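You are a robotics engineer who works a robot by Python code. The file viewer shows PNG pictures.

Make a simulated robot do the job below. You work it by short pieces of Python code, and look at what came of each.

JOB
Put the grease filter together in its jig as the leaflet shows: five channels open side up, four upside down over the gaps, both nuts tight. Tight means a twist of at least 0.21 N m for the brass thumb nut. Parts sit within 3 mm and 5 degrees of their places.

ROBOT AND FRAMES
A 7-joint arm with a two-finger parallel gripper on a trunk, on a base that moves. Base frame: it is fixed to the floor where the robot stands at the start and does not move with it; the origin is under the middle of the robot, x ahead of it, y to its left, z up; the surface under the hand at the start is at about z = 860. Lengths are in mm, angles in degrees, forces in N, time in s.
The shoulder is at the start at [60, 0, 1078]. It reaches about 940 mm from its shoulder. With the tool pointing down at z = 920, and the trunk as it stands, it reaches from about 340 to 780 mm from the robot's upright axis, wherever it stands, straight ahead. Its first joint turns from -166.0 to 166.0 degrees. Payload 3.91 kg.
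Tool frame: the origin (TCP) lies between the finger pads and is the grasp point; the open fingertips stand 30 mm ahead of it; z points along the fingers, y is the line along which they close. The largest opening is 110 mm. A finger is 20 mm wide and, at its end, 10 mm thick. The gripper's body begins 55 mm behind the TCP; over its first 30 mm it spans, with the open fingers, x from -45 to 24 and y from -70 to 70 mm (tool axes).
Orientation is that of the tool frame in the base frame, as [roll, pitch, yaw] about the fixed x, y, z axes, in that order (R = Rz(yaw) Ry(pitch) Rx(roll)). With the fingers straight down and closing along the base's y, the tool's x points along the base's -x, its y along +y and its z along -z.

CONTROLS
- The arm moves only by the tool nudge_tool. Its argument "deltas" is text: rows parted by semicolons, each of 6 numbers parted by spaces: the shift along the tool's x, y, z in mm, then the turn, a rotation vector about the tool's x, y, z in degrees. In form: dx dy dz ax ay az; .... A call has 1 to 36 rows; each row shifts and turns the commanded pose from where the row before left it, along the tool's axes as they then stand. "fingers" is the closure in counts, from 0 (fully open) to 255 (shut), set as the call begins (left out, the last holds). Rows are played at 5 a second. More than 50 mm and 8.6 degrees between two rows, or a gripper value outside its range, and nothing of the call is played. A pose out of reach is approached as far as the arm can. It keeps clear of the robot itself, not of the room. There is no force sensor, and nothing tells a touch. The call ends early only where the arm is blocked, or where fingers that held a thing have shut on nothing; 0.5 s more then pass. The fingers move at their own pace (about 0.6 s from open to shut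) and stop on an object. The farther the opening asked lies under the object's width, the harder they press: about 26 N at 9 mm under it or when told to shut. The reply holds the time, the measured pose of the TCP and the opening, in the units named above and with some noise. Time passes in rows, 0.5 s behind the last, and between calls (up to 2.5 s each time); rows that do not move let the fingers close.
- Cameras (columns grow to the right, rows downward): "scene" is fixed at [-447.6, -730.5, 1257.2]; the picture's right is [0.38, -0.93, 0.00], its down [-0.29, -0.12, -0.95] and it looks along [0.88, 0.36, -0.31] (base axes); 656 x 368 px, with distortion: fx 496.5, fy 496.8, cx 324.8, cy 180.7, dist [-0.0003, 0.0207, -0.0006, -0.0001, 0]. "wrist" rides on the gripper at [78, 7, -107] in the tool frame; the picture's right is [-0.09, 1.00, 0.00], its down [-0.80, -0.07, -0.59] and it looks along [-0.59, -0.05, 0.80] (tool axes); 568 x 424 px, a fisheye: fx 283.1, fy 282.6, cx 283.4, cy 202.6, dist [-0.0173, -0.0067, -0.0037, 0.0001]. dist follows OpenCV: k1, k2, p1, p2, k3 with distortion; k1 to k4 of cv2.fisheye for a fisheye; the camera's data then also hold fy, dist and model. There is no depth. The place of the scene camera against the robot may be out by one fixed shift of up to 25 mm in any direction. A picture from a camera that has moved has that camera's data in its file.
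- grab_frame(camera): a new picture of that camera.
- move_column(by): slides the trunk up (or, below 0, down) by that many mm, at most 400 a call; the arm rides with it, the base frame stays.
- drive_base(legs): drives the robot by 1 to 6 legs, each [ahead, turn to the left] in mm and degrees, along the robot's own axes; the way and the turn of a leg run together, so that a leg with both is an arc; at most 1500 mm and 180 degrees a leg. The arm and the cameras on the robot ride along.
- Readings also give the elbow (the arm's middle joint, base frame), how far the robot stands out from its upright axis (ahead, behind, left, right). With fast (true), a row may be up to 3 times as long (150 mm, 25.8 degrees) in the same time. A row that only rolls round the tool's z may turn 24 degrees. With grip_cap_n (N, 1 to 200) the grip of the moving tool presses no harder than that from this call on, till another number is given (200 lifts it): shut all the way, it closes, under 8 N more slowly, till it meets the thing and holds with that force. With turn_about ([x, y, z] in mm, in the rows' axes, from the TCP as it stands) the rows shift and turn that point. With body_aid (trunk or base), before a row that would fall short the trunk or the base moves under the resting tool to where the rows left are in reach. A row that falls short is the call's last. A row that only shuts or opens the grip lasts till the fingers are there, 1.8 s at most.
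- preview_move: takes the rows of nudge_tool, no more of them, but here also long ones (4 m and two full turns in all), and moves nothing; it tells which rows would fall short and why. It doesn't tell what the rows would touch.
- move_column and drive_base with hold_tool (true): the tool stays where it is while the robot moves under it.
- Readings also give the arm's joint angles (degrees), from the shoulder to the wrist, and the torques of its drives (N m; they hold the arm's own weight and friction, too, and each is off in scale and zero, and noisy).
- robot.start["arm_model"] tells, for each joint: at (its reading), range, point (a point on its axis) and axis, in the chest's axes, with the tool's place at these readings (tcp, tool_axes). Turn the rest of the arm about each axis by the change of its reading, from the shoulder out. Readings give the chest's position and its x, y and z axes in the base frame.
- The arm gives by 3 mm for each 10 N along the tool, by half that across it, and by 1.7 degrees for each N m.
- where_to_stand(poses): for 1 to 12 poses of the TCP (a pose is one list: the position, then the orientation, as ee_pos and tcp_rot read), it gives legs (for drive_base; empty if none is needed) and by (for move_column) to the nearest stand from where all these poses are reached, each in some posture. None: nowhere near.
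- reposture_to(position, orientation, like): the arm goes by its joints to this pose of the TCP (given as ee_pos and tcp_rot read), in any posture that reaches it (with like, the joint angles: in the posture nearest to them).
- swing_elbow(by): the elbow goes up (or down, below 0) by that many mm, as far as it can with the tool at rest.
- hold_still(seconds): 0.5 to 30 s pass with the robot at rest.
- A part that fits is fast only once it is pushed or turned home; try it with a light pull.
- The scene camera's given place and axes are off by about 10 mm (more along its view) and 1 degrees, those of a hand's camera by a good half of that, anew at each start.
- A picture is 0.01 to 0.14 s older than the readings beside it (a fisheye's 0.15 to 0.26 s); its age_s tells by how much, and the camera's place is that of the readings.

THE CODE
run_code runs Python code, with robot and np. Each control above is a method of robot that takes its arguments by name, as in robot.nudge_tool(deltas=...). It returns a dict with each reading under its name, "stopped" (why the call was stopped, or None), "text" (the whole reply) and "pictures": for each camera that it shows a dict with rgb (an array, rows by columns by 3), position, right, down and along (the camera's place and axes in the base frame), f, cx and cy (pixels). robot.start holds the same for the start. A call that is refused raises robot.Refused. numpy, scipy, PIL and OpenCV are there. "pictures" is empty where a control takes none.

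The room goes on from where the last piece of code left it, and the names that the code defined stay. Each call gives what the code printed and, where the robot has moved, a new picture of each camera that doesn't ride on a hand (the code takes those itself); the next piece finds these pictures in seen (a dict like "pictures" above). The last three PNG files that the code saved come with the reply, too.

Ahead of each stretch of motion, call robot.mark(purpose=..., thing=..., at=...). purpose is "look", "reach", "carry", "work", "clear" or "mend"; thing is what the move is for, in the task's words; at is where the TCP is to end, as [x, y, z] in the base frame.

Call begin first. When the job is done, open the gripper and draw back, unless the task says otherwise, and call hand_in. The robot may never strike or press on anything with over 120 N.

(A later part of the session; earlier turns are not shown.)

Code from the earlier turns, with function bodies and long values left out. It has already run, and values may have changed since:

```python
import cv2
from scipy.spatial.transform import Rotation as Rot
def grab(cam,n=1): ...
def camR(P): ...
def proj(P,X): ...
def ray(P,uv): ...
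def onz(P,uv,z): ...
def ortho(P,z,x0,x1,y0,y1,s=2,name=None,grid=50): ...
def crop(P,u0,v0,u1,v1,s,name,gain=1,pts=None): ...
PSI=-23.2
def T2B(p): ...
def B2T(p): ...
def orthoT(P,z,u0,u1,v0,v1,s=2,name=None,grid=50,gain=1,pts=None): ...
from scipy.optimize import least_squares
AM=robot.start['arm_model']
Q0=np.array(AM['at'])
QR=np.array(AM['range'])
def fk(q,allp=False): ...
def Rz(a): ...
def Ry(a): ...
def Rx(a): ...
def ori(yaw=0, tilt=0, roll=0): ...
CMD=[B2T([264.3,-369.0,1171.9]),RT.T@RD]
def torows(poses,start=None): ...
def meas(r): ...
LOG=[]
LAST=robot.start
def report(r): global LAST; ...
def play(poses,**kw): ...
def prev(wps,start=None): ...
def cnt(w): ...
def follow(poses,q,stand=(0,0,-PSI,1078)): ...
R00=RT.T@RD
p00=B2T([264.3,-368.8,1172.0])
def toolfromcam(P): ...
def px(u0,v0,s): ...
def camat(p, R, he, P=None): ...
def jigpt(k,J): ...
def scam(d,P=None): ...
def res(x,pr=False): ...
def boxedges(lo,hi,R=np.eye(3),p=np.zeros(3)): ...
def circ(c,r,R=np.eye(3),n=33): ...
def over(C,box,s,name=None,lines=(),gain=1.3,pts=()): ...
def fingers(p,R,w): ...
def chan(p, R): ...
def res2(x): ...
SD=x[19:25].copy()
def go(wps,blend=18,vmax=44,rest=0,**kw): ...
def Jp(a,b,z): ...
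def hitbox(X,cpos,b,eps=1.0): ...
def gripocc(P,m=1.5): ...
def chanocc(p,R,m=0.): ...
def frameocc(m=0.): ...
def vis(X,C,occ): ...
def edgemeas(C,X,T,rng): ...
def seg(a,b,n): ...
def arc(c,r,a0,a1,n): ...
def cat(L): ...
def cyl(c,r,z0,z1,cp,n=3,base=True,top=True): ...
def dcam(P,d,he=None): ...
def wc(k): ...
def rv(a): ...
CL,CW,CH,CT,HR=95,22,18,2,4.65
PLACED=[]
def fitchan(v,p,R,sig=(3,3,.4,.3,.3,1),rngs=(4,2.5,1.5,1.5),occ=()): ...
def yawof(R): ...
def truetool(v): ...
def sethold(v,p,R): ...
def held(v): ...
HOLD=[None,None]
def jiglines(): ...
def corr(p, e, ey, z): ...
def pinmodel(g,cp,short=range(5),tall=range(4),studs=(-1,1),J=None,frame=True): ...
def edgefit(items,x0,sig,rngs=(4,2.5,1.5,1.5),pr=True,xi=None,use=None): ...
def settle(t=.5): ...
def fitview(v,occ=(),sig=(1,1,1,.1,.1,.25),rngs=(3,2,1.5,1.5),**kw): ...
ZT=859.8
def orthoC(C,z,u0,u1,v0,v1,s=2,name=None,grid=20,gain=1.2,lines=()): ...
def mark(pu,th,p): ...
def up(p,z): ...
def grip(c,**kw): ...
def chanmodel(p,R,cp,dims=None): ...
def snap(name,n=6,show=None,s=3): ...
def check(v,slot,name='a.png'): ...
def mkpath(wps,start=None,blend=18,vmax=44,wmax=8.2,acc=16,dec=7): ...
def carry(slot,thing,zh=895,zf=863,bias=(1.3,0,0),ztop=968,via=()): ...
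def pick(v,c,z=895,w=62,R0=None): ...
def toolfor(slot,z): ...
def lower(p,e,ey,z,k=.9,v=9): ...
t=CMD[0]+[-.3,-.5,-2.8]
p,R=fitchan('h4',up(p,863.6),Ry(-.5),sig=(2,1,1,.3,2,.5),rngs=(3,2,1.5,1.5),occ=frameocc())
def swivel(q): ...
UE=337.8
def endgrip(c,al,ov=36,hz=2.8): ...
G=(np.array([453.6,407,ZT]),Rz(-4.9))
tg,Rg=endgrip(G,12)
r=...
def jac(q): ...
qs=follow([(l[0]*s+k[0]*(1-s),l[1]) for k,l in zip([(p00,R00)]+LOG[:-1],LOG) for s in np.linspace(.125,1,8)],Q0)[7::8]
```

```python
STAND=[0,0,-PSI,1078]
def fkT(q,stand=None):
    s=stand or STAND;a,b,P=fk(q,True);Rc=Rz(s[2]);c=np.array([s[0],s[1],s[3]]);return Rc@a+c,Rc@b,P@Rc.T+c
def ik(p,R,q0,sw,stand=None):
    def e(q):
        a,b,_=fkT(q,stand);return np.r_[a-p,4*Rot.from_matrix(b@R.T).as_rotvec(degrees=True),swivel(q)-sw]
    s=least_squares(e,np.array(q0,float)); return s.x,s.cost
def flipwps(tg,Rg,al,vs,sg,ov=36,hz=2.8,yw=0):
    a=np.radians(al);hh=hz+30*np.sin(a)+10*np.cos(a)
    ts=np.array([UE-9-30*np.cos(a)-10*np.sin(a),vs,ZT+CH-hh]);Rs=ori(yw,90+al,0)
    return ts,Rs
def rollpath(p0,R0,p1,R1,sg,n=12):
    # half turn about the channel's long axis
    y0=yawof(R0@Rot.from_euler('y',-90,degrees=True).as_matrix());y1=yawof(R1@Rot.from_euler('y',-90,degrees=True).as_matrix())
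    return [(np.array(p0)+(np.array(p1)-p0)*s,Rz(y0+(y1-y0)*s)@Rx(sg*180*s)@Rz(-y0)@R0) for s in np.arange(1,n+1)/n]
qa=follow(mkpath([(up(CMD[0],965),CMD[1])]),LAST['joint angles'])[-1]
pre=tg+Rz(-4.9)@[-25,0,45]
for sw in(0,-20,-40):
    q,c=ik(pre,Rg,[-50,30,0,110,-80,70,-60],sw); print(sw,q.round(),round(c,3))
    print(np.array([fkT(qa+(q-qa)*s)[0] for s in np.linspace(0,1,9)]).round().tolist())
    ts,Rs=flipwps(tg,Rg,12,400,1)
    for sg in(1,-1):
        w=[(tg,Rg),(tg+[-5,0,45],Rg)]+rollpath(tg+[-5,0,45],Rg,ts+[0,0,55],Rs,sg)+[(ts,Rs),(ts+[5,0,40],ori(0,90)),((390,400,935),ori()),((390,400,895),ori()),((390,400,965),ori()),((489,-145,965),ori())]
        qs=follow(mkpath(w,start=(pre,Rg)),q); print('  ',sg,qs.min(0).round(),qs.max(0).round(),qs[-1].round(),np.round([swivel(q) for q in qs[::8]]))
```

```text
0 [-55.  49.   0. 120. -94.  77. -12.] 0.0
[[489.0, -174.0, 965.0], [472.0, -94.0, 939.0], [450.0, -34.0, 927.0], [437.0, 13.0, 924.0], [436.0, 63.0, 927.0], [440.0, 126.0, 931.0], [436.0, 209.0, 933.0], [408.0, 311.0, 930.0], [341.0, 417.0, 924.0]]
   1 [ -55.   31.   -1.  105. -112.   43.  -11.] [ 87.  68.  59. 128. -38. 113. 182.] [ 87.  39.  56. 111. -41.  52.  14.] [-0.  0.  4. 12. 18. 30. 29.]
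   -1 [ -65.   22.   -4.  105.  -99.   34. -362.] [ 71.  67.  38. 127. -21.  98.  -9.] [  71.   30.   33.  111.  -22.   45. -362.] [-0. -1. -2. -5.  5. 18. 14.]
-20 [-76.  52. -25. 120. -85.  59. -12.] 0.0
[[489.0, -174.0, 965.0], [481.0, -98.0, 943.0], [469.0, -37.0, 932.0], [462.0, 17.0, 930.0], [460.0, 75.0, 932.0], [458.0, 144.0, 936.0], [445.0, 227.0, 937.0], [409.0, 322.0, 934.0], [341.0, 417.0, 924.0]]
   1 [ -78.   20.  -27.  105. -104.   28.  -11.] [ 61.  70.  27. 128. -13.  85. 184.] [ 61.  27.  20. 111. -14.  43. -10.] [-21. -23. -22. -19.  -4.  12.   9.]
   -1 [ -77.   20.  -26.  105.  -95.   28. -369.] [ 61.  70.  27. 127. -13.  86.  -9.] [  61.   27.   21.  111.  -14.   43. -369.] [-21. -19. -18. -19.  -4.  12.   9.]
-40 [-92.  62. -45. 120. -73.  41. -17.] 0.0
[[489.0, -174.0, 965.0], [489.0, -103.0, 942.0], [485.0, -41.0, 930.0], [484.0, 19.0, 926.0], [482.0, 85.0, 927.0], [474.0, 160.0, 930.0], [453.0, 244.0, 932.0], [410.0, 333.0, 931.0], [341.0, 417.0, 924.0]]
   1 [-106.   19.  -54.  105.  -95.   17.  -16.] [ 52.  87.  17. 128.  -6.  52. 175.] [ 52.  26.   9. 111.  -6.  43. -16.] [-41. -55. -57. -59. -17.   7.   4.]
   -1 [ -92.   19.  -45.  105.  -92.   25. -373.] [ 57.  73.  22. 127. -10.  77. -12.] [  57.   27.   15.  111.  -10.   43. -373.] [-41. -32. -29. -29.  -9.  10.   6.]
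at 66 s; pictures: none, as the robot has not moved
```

```python
AX=np.array(AM['axis']);AX/=np.linalg.norm(AX,axis=1,keepdims=True);PT=np.array(AM['point']);TC=np.array(AM['tcp']);TA=np.array(AM['tool_axes']).T
KS=np.array([[[0,-a[2],a[1]],[a[2],0,-a[0]],[-a[1],a[0],0]] for a in AX]);KS2=KS@KS
def fkj(q):
    R=np.eye(3);t=np.zeros(3);P=np.zeros((7,3));A=np.zeros((7,3));d=np.radians(q-Q0)
    for i in range(7):
        P[i]=R@PT[i]+t;A[i]=R@AX[i];Ri=np.eye(3)+np.sin(d[i])*KS[i]+(1-np.cos(d[i]))*KS2[i];t=R@(PT[i]-Ri@PT[i])+t;R=R@Ri
    p=R@TC+t;return p,R@TA,np.vstack([np.cross(A,p-P).T*np.pi/180,4*A.T])
def follow(poses,q,stand=None):
    s=stand or STAND;out=[];Rc=Rz(s[2]);c=np.array([s[0],s[1],s[3]]);q=np.array(q,float)
    for p,R in poses:
        pt=Rc.T@(p-c);Rt=Rc.T@R
        for g in(.25,.34,.5,1,1):
            a,b,J=fkj(q);e=np.r_[a-pt,4*np.degrees(cv2.Rodrigues(b@Rt.T)[0].ravel())]
            q=q-g*J.T@np.linalg.solve(J@J.T+.01*np.eye(6),e)
        out.append(q.copy())
    return np.array(out)
def margin(qs): return np.minimum(qs-QR[:,0],QR[:,1]-qs).min(0).round()
for sw in(-20,-35,-50,-60):
    q,c=ik(pre,Rg,[-50,30,0,110,-80,70,-60],sw); print(sw,q.round())
    for vs_,yw in((415,0),(415,-10),(460,-5),(480,-8)):
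        ts,Rs=flipwps(tg,Rg,12,vs_,1,yw=yw);cc=ts+Rz(yw)@[88,0,0]
        w=[(tg,Rg),(tg+[-5,0,45],Rg)]+rollpath(tg+[-5,0,45],Rg,ts+[0,0,55],Rs,1)+[(ts,Rs),(ts+[5,0,40],ori(yw,90)),(up(cc,935),ori(yw)),(up(cc,895),ori(yw)),(up(cc,965),ori(yw)),((489,-145,965),ori())]
        qs=follow(mkpath(w,start=(pre,Rg),blend=5),q); print('  ',vs_,yw,margin(qs),qs[:,5].min().round(),qs[-1].round(),np.round([swivel(q) for q in qs[::8]]))
```

```text
-20 [-76.  52. -25. 120. -85.  59. -12.]
   415 0 [ 86.  49. 118.  20.  60.  29. -10.] 31.0 [ 63.  28.  23. 111. -15.  44.  -8.] [-21. -22. -22. -19.  -6.  16.  10.  11.]
   415 -10 [ 82.  45. 120.  22.  67.  33.  -1.] 34.0 [ 59.  27.  18. 111. -12.  43. -11.] [-21. -22. -24. -25.  -8.  12.   7.]
   460 -5 [ 84.  46. 120.  23.  65.  32.   2.] 37.0 [ 62.  28.  22. 111. -14.  44.  -9.] [-21. -22. -23. -23.  -7.  16.   9.  10.]
   480 -8 [ 83.  44. 121.  23.  68.  32.   8.] 38.0 [ 61.  27.  20. 111. -13.  43. -10.] [-21. -22. -24. -25.  -7.  15.   9.   9.]
-35 [-89.  59. -40. 120. -77.  46. -15.]
   415 0 [ 66.  39. 101.  20.  67.  52.  -5.] 23.0 [ 53.  26.  10. 111.  -7.  43. -15.] [-36. -43. -45. -45. -23.  10.   5.   5.]
   415 -10 [63. 32. 99. 22. 75. 55. 11.] 27.0 [ 47.  26.   3. 111.  -2.  43. -20.] [-36. -43. -49. -54. -24.   5.   2.]
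   460 -5 [ 65.  35. 100.  23.  74.  54.  11.] 30.0 [ 48.  26.   5. 111.  -3.  43. -18.] [-36. -43. -48. -52. -25.   7.   3.   2.]
   480 -8 [65. 31. 97. 23. 77. 53. 19.] 33.0 [ 45.  26.   1. 111.  -1.  42. -21.] [-36. -43. -50. -55. -25.   5.   2.   0.]
-50 [-98.  68. -53. 120. -64.  33. -22.]
   415 0 [39. -3. 73. 20. 96. 69. 58.] 3.0 [ 26.  28. -23. 111.  15.  44. -34.] [ -51.  -81.  -99. -106.  -49.   -8.   -7.  -11.]
   415 -10 [45.  0. 72. 22. 97. 68. 58.] 11.0 [ 21.  29. -30. 111.  20.  45. -39.] [ -51.  -75.  -91. -102.  -48.  -13.  -11.]
   460 -5 [46.  1. 70. 23. 97. 65. 59.] 11.0 [ 21.  29. -30. 111.  20.  45. -38.] [ -51.  -75.  -92. -102.  -52.  -14.  -10.  -14.]
   480 -8 [49.  2. 68. 23. 98. 63. 59.] 14.0 [ 19.  30. -32. 111.  22.  45. -40.] [ -51.  -73.  -89. -101.  -52.  -17.  -12.  -16.]
-60 [-103.   75.  -60.  120.  -51.   26.  -32.]
   415 0 [ 35. -14.  67.  20. 112.  65.  80.] 2.0 [ 10.  33. -44. 111.  31.  48. -48.] [ -61.  -85. -103. -120.  -54.  -24.  -18.  -23.]
   415 -10 [ 41. -12.  63.  22. 112.  61.  77.] 8.0 [  6.  35. -50. 111.  35.  50. -52.] [ -61.  -82. -100. -118.  -60.  -31.  -23.]
   460 -5 [ 44. -12.  60.  23. 112.  59.  78.] 7.0 [  6.  36. -50. 111.  36.  50. -52.] [ -61.  -82. -101. -118.  -64.  -33.  -23.  -27.]
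   480 -8 [ 46. -10.  57.  23. 112.  55.  76.] 10.0 [  5.  37. -52. 111.  37.  51. -53.] [ -61.  -81.  -99. -117.  -67.  -36.  -26.  -28.]
at 66 s; pictures: none, as the robot has not moved
```

```python
def jointwps(qa,qb,zmin,n=12):
    W=[]
    for s in np.arange(1,n)/n:
        a,b,_=fkT(qa+(qb-qa)*s); a[2]=max(a[2],zmin(s)); W.append((a,b))
    return W
pre=tg+Rz(-4.9)@[-22,0,22]
for sw in(-40,-20,0,20):
    q,c=ik(pre+[-10,0,25],Rg,[-50,30,0,110,-80,70,-60],sw)
    w=[(up(CMD[0],920),CMD[1],20),(up(CMD[0],962),CMD[1])]+jointwps(qa,q,lambda s:968-15*s**3)+[(pre+[-10,0,25],Rg),(pre,Rg)]
    ps=mkpath(w,blend=10);qs=follow(ps,LAST['joint angles']); print(sw,len(ps),margin(qs),qs[:,5].min().round(),qs[-1].round(),swivel(qs[-1]).round(),abs(np.diff(qs,axis=0)).max(0).round())
    print(np.array([p for p,_ in ps[::3]]).round().tolist())
```

```text
-40 29 [ 60.  39.  87.  27. 114.  63. 115.] 24.0 [-103.   79.  -59.  118.  -49.   24.  -31.] -62.0 [6. 4. 3. 1. 6. 4. 2.]
[[489.0, -174.0, 907.0], [489.0, -144.0, 966.0], [487.0, -70.0, 968.0], [483.0, -4.0, 967.0], [481.0, 62.0, 967.0], [474.0, 136.0, 965.0], [456.0, 218.0, 963.0], [420.0, 306.0, 959.0], [358.0, 390.0, 941.0], [342.0, 416.0, 904.0]]
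-20 29 [ 63.  43.  91.  27. 106.  58. 115.] 29.0 [-100.   75.  -55.  118.  -58.   29.  -24.] -56.0 [6. 3. 3. 1. 6. 4. 3.]
[[489.0, -174.0, 908.0], [486.0, -140.0, 966.0], [475.0, -64.0, 968.0], [463.0, -1.0, 967.0], [458.0, 58.0, 967.0], [455.0, 125.0, 965.0], [444.0, 205.0, 962.0], [415.0, 295.0, 959.0], [358.0, 386.0, 941.0], [342.0, 416.0, 904.0]]
0 30 [ 68.  49.  97.  27.  96.  52. 115.] 35.0 [-95.  69. -49. 118. -68.  35. -17.] -48.0 [5. 3. 3. 1. 5. 4. 5.]
[[489.0, -174.0, 908.0], [483.0, -140.0, 966.0], [462.0, -64.0, 968.0], [442.0, -8.0, 968.0], [434.0, 41.0, 967.0], [435.0, 96.0, 965.0], [435.0, 167.0, 963.0], [420.0, 256.0, 960.0], [379.0, 353.0, 953.0], [339.0, 416.0, 914.0]]
20 31 [ 74.  55. 100.  26.  88.  45. 115.] 44.0 [-89.  63. -41. 118. -76.  44. -13.] -38.0 [5. 3. 3. 1. 5. 4. 7.]
[[489.0, -174.0, 908.0], [479.0, -139.0, 965.0], [449.0, -67.0, 968.0], [421.0, -18.0, 968.0], [408.0, 21.0, 967.0], [411.0, 66.0, 966.0], [421.0, 128.0, 964.0], [421.0, 212.0, 961.0], [394.0, 313.0, 958.0], [341.0, 406.0, 930.0], [344.0, 416.0, 901.0]]
at 66 s; pictures: none, as the robot has not moved
```

```python
mark('clear','fifth channel',CMD[0]); grip(cnt(48))
mark('reach','sixth channel',tg)
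ps=mkpath(w,blend=10); print(robot.preview_move(deltas=torows(ps)[0])['text'])
play(ps); settle(); P=snap('g0')
edge=[np.linspace([UE,-600,ZT],[UE,540,ZT],200)]
over(wc('g0'),(0,0,568,424),3,'a.png',chan(*G)+edge)
over(scam(SD,grab('scene',8)),(0,90,220,230),7,'b.png',fingers(P['tp'],P['tR'],P['w']),gain=1.3);
```

```text
t 66.4 stop None pos [ 488.  -174.6  898.3] err [-1.3 -0.8  1.2] rot err [-0.1   0.1   0.13] w 48.5 
   q [16.5, 41.8, -40.8, 111.0, 40.0, 42.4, -58.1] tau [-0.4, -15.78, -3.04, -2.81, -0.07, -0.06, 0.11]
every row is in reach
t 73.0 stop None pos [344.5 418.7 900.1] err [ 0.9  2.3 -0.5] rot err [-0.14  0.01 -0.19] w 48.5 
   q [-89.6, 64.1, -41.6, 117.6, -74.0, 43.0, -14.2] tau [-0.02, -16.13, -5.2, -0.42, -0.42, 1.11, 0.12]
t 73.5 stop None pos [344.5 418.5 900.4] err [ 0.8  2.1 -0.2] rot err [-0.17  0.01 -0.18] w 48.5 
   q [-89.7, 64.0, -41.6, 117.6, -74.0, 43.0, -14.2] tau [-0.05, -16.42, -4.86, -0.28, -0.3, 1.21, 0.05]
g0 cam-cmd [-0.52  1.43 -0.6 ] [-0.24 -0.02 -0.31]
at 73 s; pictures: scene, a.png, b.png
```

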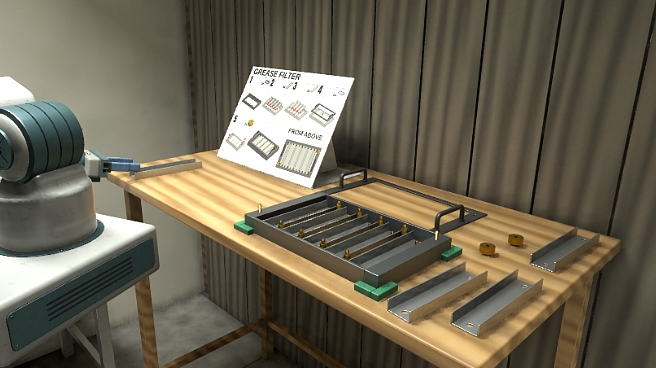

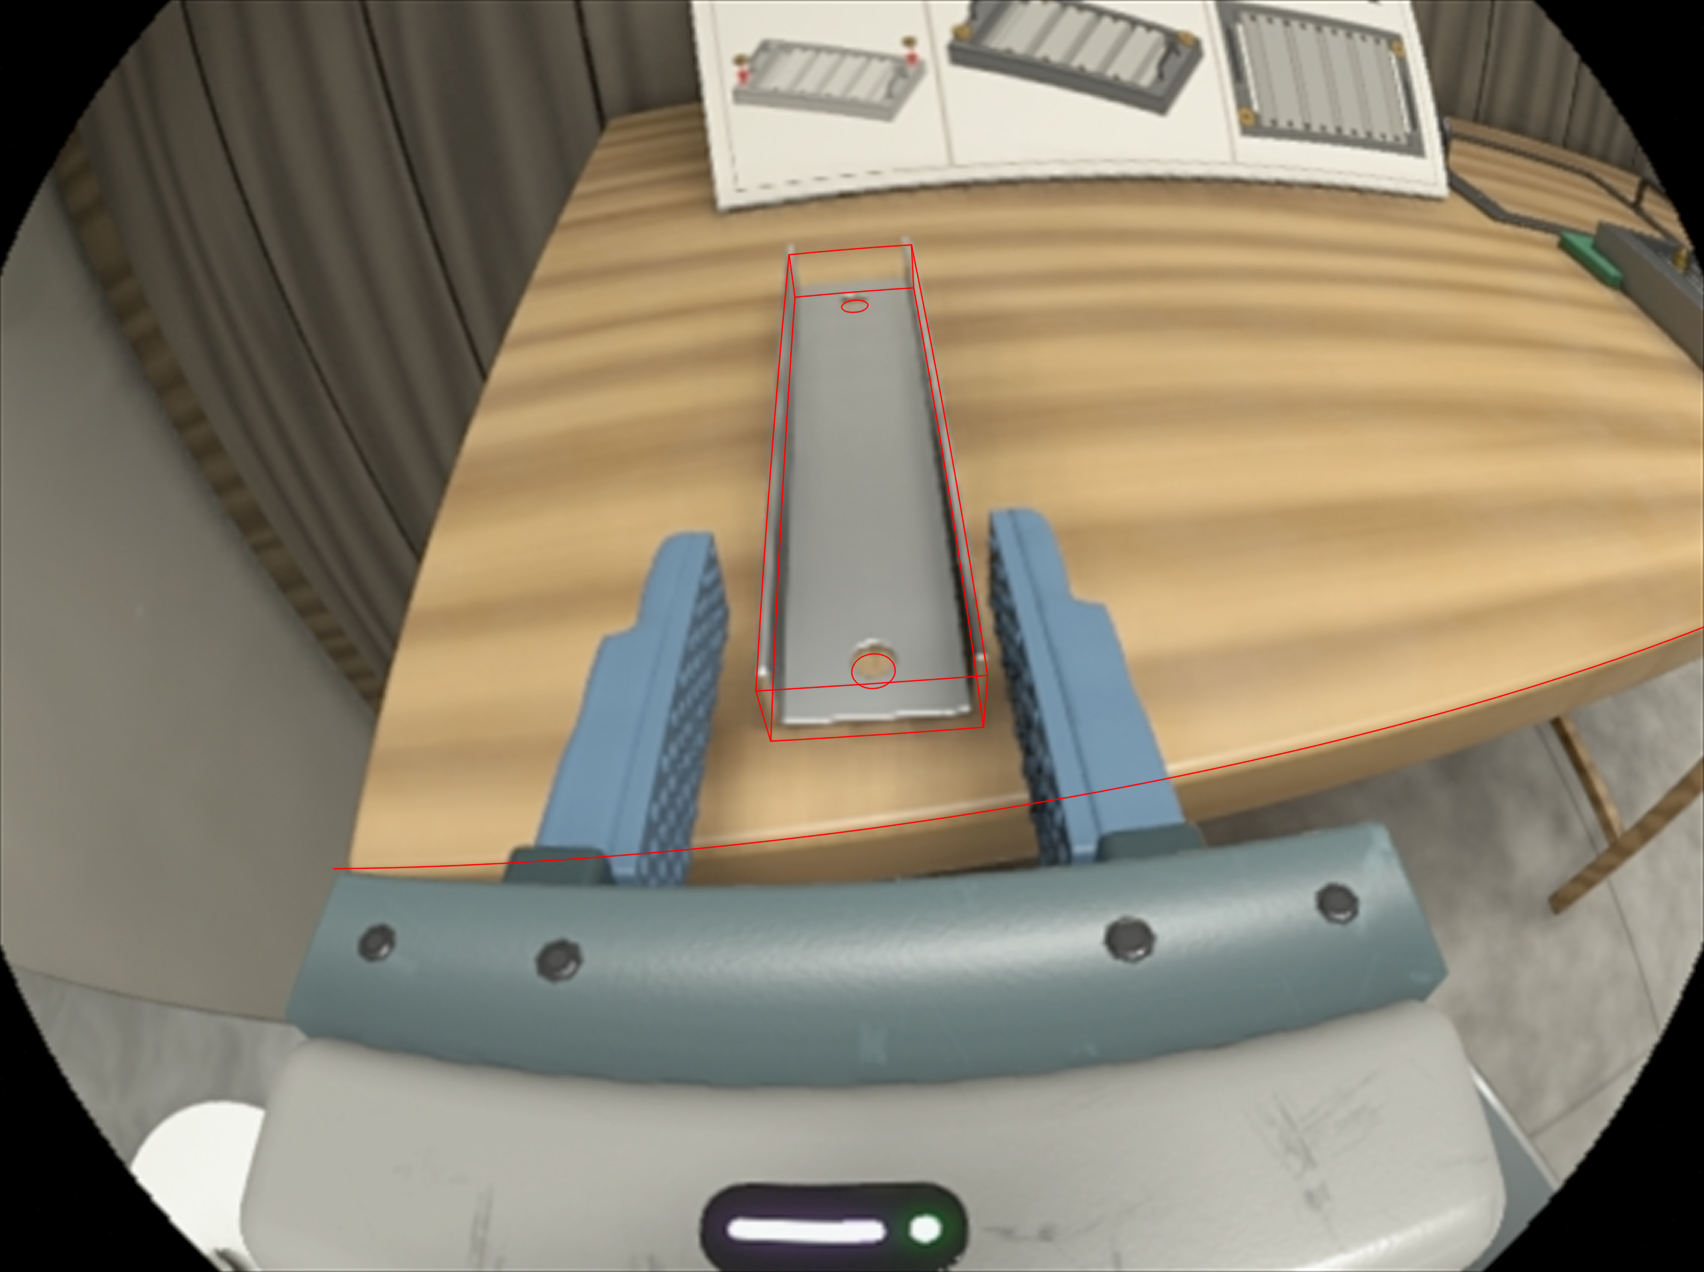

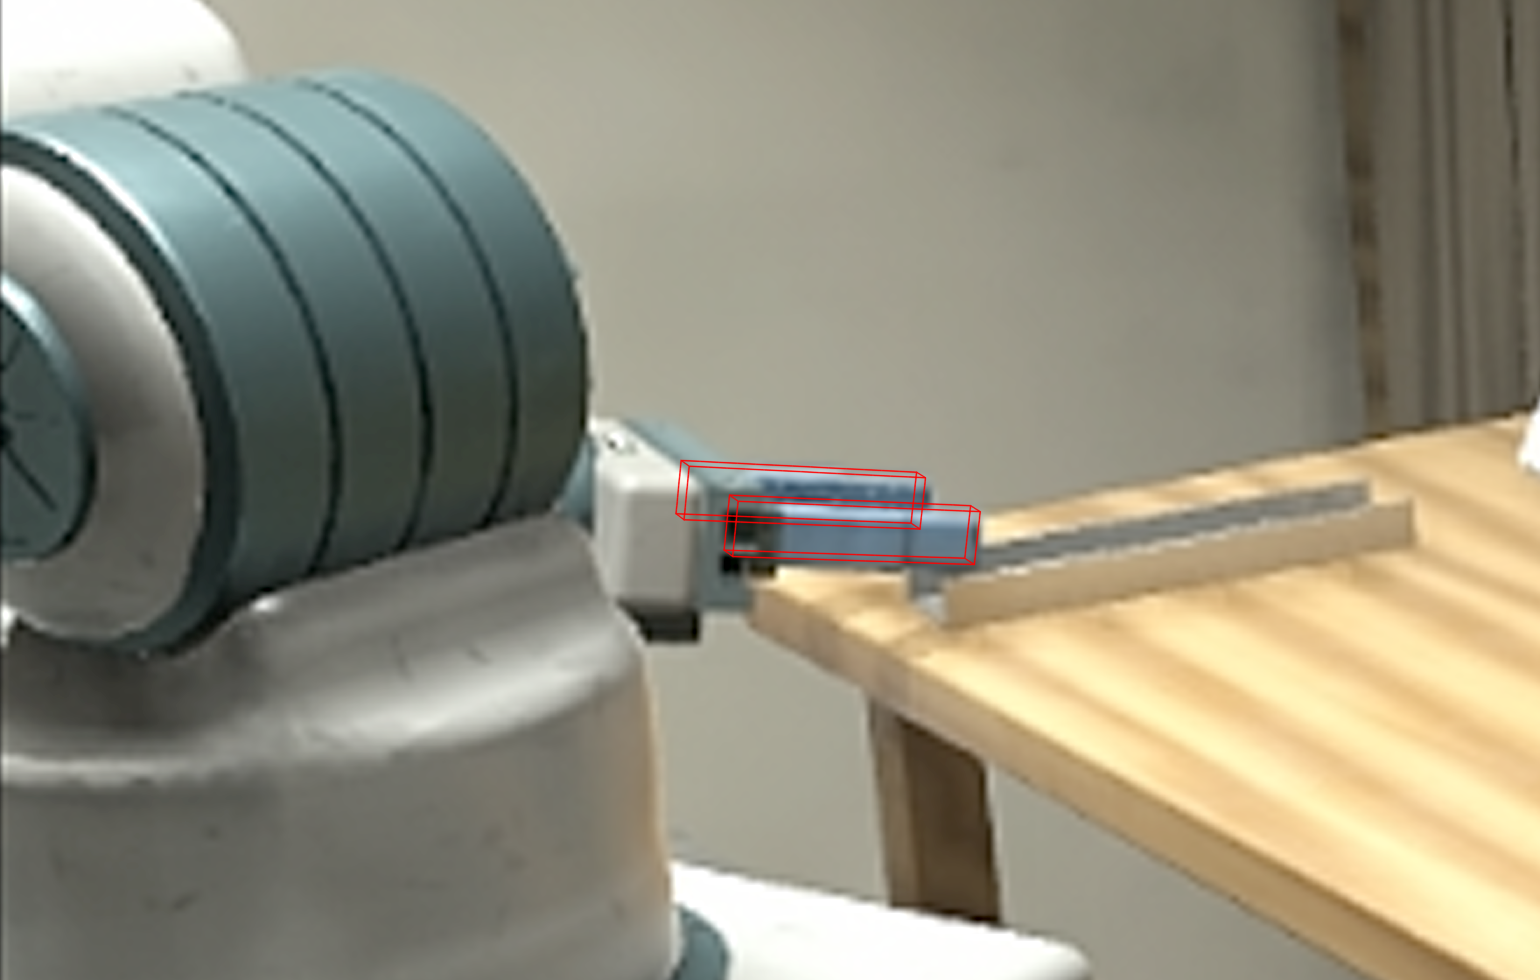

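```python
p,R=fitchan('g0',G[0]+[1.5,0,1],G[1],sig=(3,3,2,.3,.5,1),rngs=(5,3,2,1.5,1.5)); print(p-R@[95,0,0])
over(wc('g0'),(190,60,400,300),5,'a.png',chan(p,R)+edge)
G2=(p,R)
for vs_,yw in((450,-8),(440,-5),(430,-8)):
    ts,Rs=flipwps(tg,Rg,12,vs_,1,yw=yw);cc=ts+Rz(yw)@[88,0,0]
    w=[(tg,Rg),(tg+[-5,0,45],Rg)]+rollpath(tg+[-5,0,45],Rg,ts+[0,0,55],Rs,1)+[(ts,Rs),(ts+[5,0,40],ori(yw,90)),(up(cc,935),ori(yw)),(up(cc,895),ori(yw)),(up(cc,965),ori(yw)),((489,-145,965),ori())]
    qs=follow(mkpath(w,blend=5),LAST['joint angles']); print('  ',vs_,yw,margin(qs),qs[:,5].min().round(),qs[-1].round(),np.round([swivel(q) for q in qs[::8]]),ts)
```

```text
n [194] med px 0.26
  chan [456.36 406.8  860.82] yaw -4.77 x [ 1.26 -0.2   0.02 -0.15 -0.39  0.13]
[361.69071    414.69476376 860.14870782]
   450 -8 [60. 27. 93. 23. 78. 58. 19.] 28.0 [ 44.  26.  -1. 111.   1.  42. -22.] [-40. -49. -57. -62. -26.   3.   1.  -1.] [297.37645507 450.         858.98117327]
   440 -5 [60. 29. 96. 23. 75. 59. 12.] 26.0 [ 47.  26.   3. 111.  -2.  43. -20.] [-40. -49. -55. -60. -25.   6.   2.   1.] [297.37645507 440.         858.98117327]
   430 -8 [59. 28. 95. 22. 77. 61. 15.] 26.0 [ 45.  26.   0. 111.  -0.  42. -21.] [-40. -49. -57. -62. -24.   4.   1.] [297.37645507 430.         858.98117327]
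at 73 s; pictures: a.png
```

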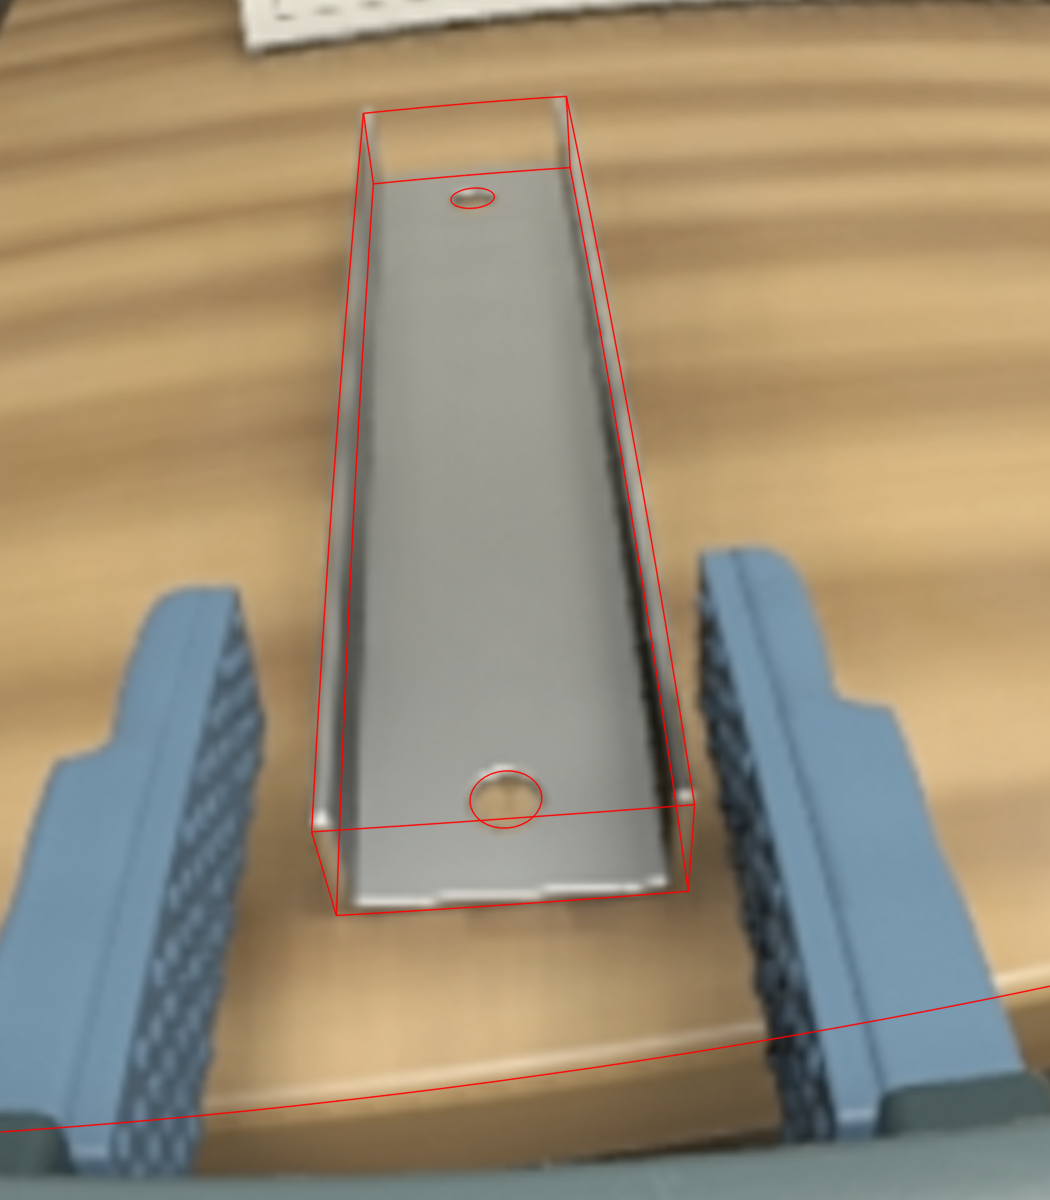

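```python
tg2=tg+[3,-1.1,.5]
go([(tg2,Rg)],vmax=9,fingers=cnt(64)); grip(255); P=snap('g1')
p,R=fitchan('g1',*G2,sig=(3,3,2,.3,.5,1),rngs=(5,3,2,1.5,1.5)); sethold('g1',p,R); print(HOLD[0],Rot.from_matrix(HOLD[1]).as_euler('zxy',degrees=True))
over(wc('g1'),(140,60,450,310),4,'b.png',chan(p,R)+edge)
assert 42<P['w']<45
ts,Rs=flipwps(tg,Rg,12,450,1,yw=-8); ts[0]-=4
mark('carry','sixth channel',ts)
w=[(tg2+[-10,0,42],Rg)]+rollpath(tg2+[-10,0,42],Rg,ts+[0,0,58],Rs,1)+[(ts+[0,0,22],Rs)]
ps=mkpath(w,blend=8); print(len(ps),robot.preview_move(deltas=torows(ps)[0])['text'])
play(ps); settle(); P=snap('g2')
over(wc('g2'),(0,0,568,424),3,'a.png',chan(*held('g2'))+edge)
over(scam(SD,grab('scene',8)),(0,90,220,230),7,'c.png',chan(*held('g2')),gain=1.3);
```

```text
t 74.9 stop None pos [368.  413.1 879. ] err [-0.6 -0.4 -0.1] rot err [-0.21 -0.08  0.22] w 64.4 
   q [-87.3, 68.1, -42.4, 116.5, -77.7, 40.1, -9.6] tau [-0.29, -16.5, -5.36, 0.19, -0.29, 1.13, 0.11]
t 75.8 stop None pos [368.  413.3 879. ] err [-0.5 -0.1 -0.1] rot err [-0.21 -0.08  0.12] w 43.8 
   q [-87.3, 68.1, -42.3, 116.5, -77.7, 40.2, -9.7] tau [-0.26, -16.24, -4.87, -0.33, -0.24, 1.12, 0.03]
g1 cam-cmd [-0.06 -0.08  0.87] [-0.23 -0.13  0.14]
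  n [160] med px 0.25
  chan [457.33 406.46 861.05] yaw -4.65 x [ 0.97 -0.34  0.24 -0.35 -1.3   0.11]
[ 0.49899979 -0.61914088 91.07965646] [-179.84480474    0.21169352  103.64819326]
28 every row is in reach
t 81.9 stop None pos [293.2 450.1 879.4] err [-0.2  0.1 -1.6] rot err [-0.21  0.03 -0.02] w 43.8 
   q [-104.3, 90.9, -52.6, 102.8, -44.2, 55.3, 151.4] tau [-0.36, -17.02, -6.9, 1.87, -0.78, 1.25, 0.05]
t 82.4 stop None pos [293.2 450.2 879.7] err [-0.2  0.2 -1.3] rot err [-0.23  0.03 -0.02] w 43.8 
   q [-104.3, 90.8, -52.6, 102.8, -44.2, 55.3, 151.3] tau [-0.26, -16.67, -6.98, 1.79, -0.67, 1.34, 0.07]
g2 cam-cmd [-0.03  1.33 -1.93] [-0.19  0.02 -0.09]
at 82 s; pictures: scene, b.png, a.png, c.png
```

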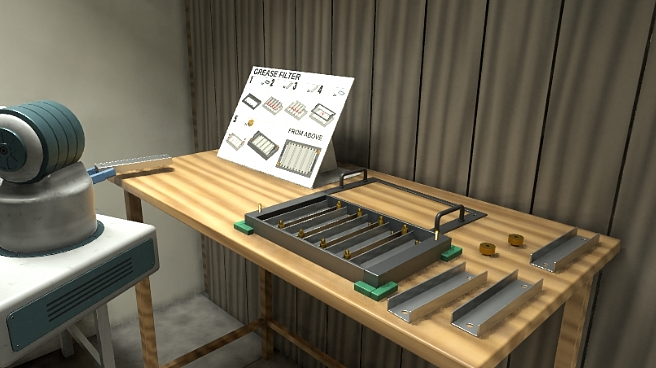

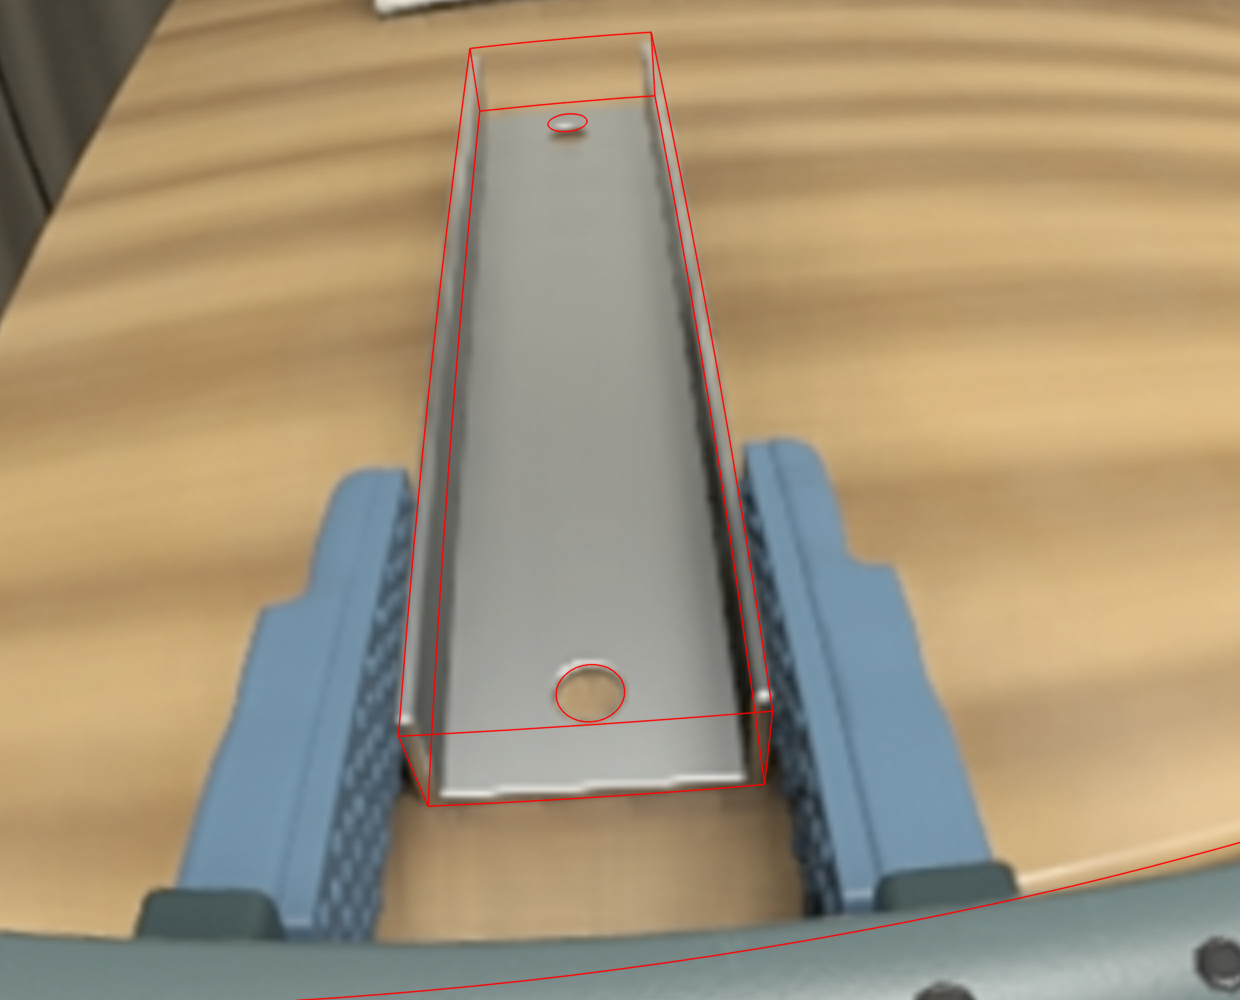

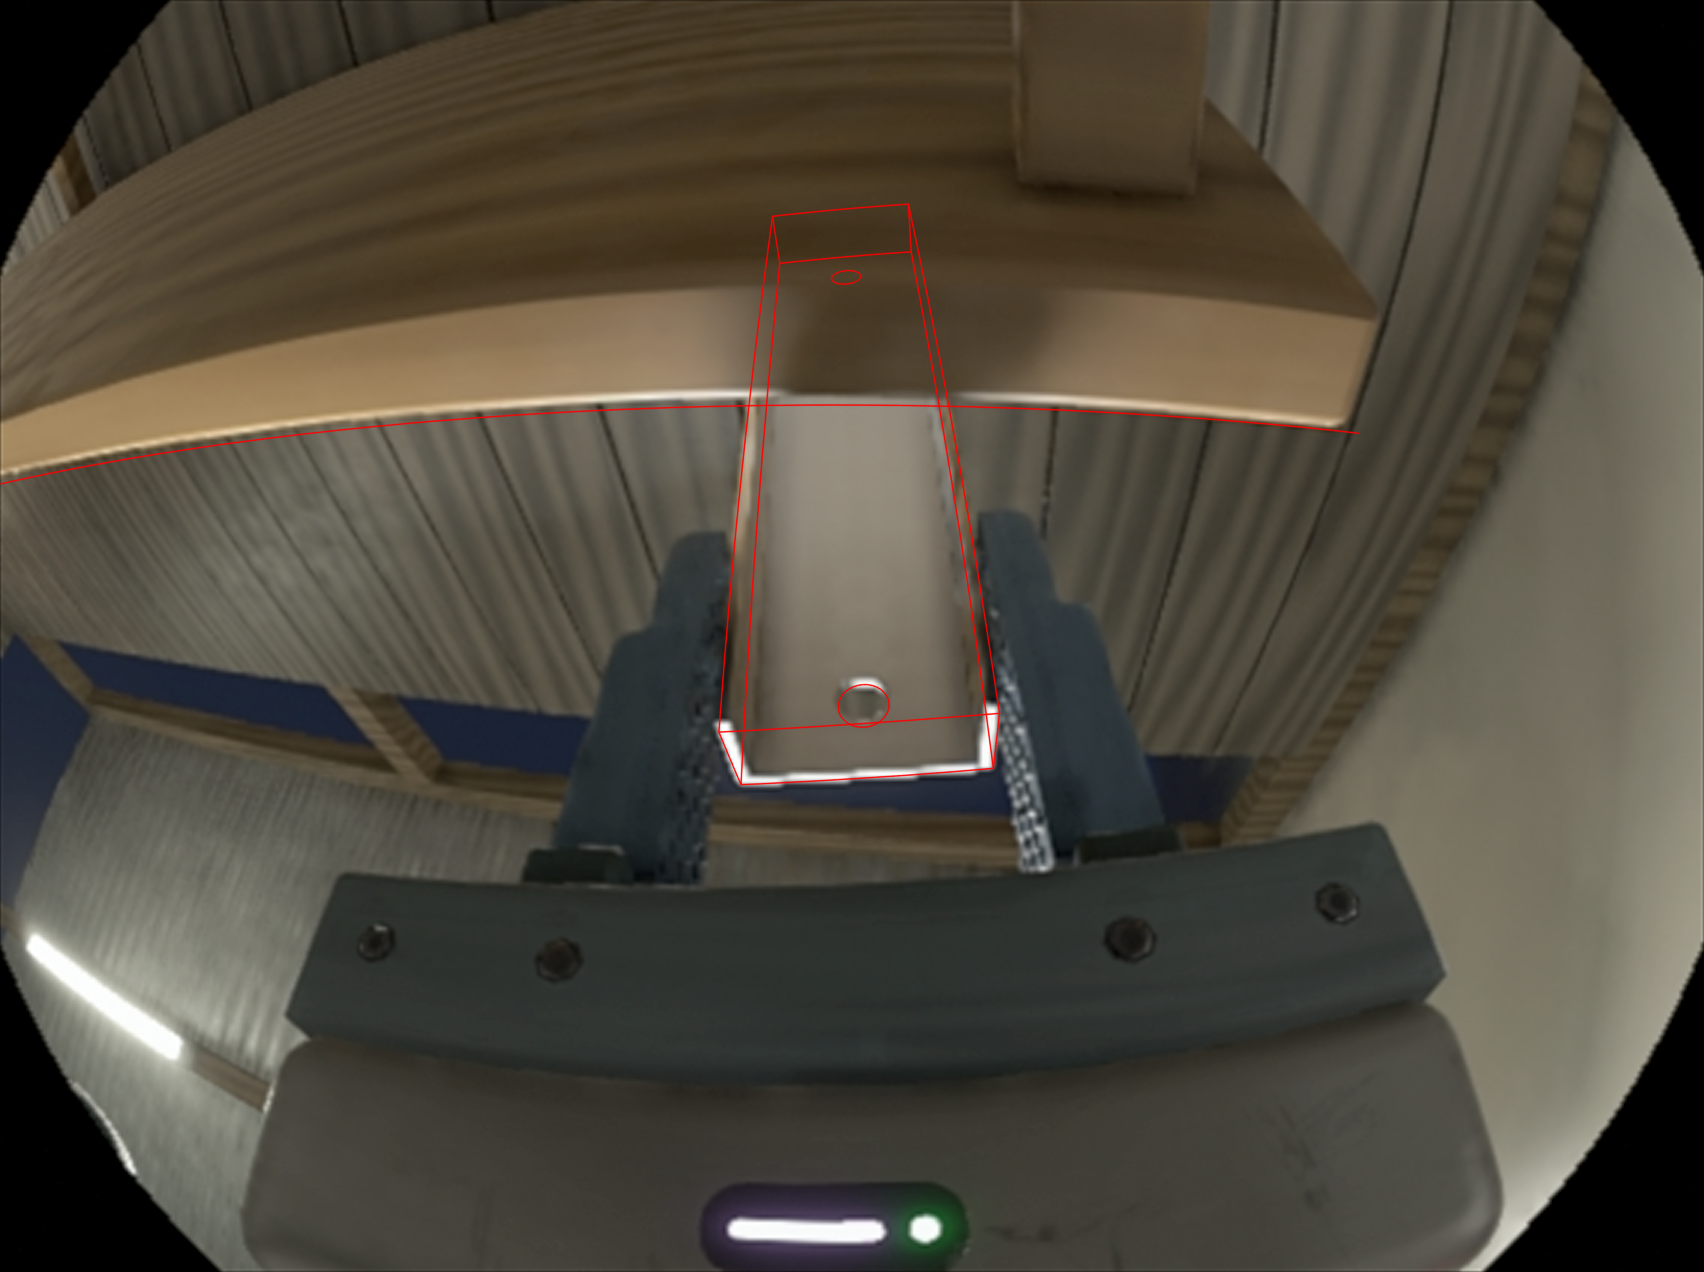

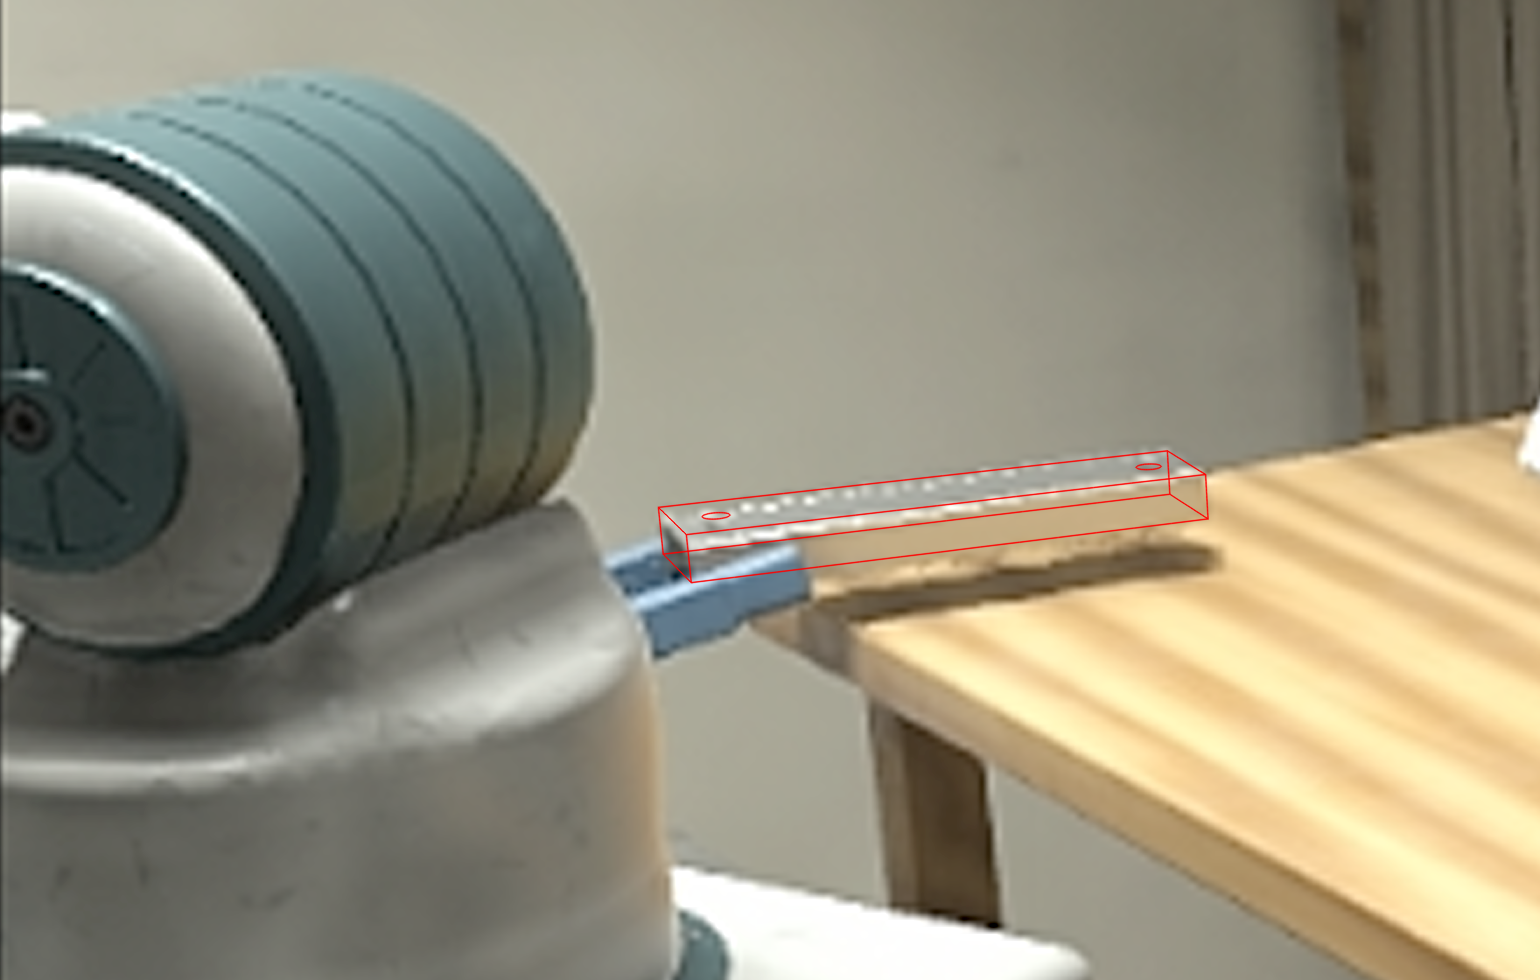

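```python
go([(ts+[0,0,.6],Rs)],vmax=8)
mark('clear','sixth channel',CMD[0]); grip(cnt(64))
yw=-8; cc=up(ts+Rz(yw)@[88,0,0],ZT+CH); mark('reach','sixth channel',up(cc,895))
w=[(ts+[0,0,38],ori(yw,95)),(up(ts+Rz(yw)@[30,0,0],920),ori(yw,60)),(up(cc,930),ori(yw))]
ps=mkpath(w,blend=10); print(len(ps),robot.preview_move(deltas=torows(ps)[0])['text'])
play(ps); settle(); P=snap('g3')
Gi=fitchan('g3',cc,Rz(yw)@Rx(180),rngs=(6,4,2,1.5,1.5))
over(wc('g3'),(0,0,568,320),3,'a.png',chan(*Gi)+edge);
```

```text
t 83.4 stop None pos [294.1 448.5 859.7] err [ 0.7 -1.5  0.1] rot err [-0.22 -0.17 -0.12] w 43.8 
   q [-103.6, 93.1, -51.4, 100.5, -43.1, 56.4, 152.0] tau [-0.6, -16.15, -6.63, 1.51, -0.52, 0.95, 0.07]
t 84.0 stop None pos [293.7 448.5 859.5] err [ 0.3 -1.5 -0.1] rot err [0.13 0.18 0.01] w 63.7 
   q [-103.6, 92.8, -51.4, 100.6, -42.9, 56.1, 152.1] tau [0.07, -16.13, -6.76, 1.44, -0.64, 1.18, 0.04]
17 every row is in reach
t 87.9 stop None pos [379.  436.5 929.8] err [-1.5 -1.3 -0.2] rot err [0.13 0.18 0.2 ] w 63.7 
   q [-26.1, 36.4, 3.5, 99.7, -2.8, 44.1, 62.1] tau [-0.05, -17.01, 0.64, -4.0, -0.05, -0.02, 0.04]
t 88.4 stop None pos [378.8 436.5 929.7] err [-1.8 -1.2 -0.3] rot err [0.01 0.1  0.2 ] w 63.7 
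   q [-26.1, 36.4, 3.5, 99.7, -2.9, 44.1, 62.1] tau [-0.2, -17.55, 0.34, -4.04, -0.12, 0.0, 0.08]
g3 cam-cmd [-0.87  0.76  0.79] [0.01 0.15 0.06]
  n [140] med px 0.24
  chan [379.26 437.72 877.24] yaw -8.35 x [-1.26 -0.03 -0.56 -0.17 -0.85 -0.36]
at 88 s; pictures: scene, a.png
```

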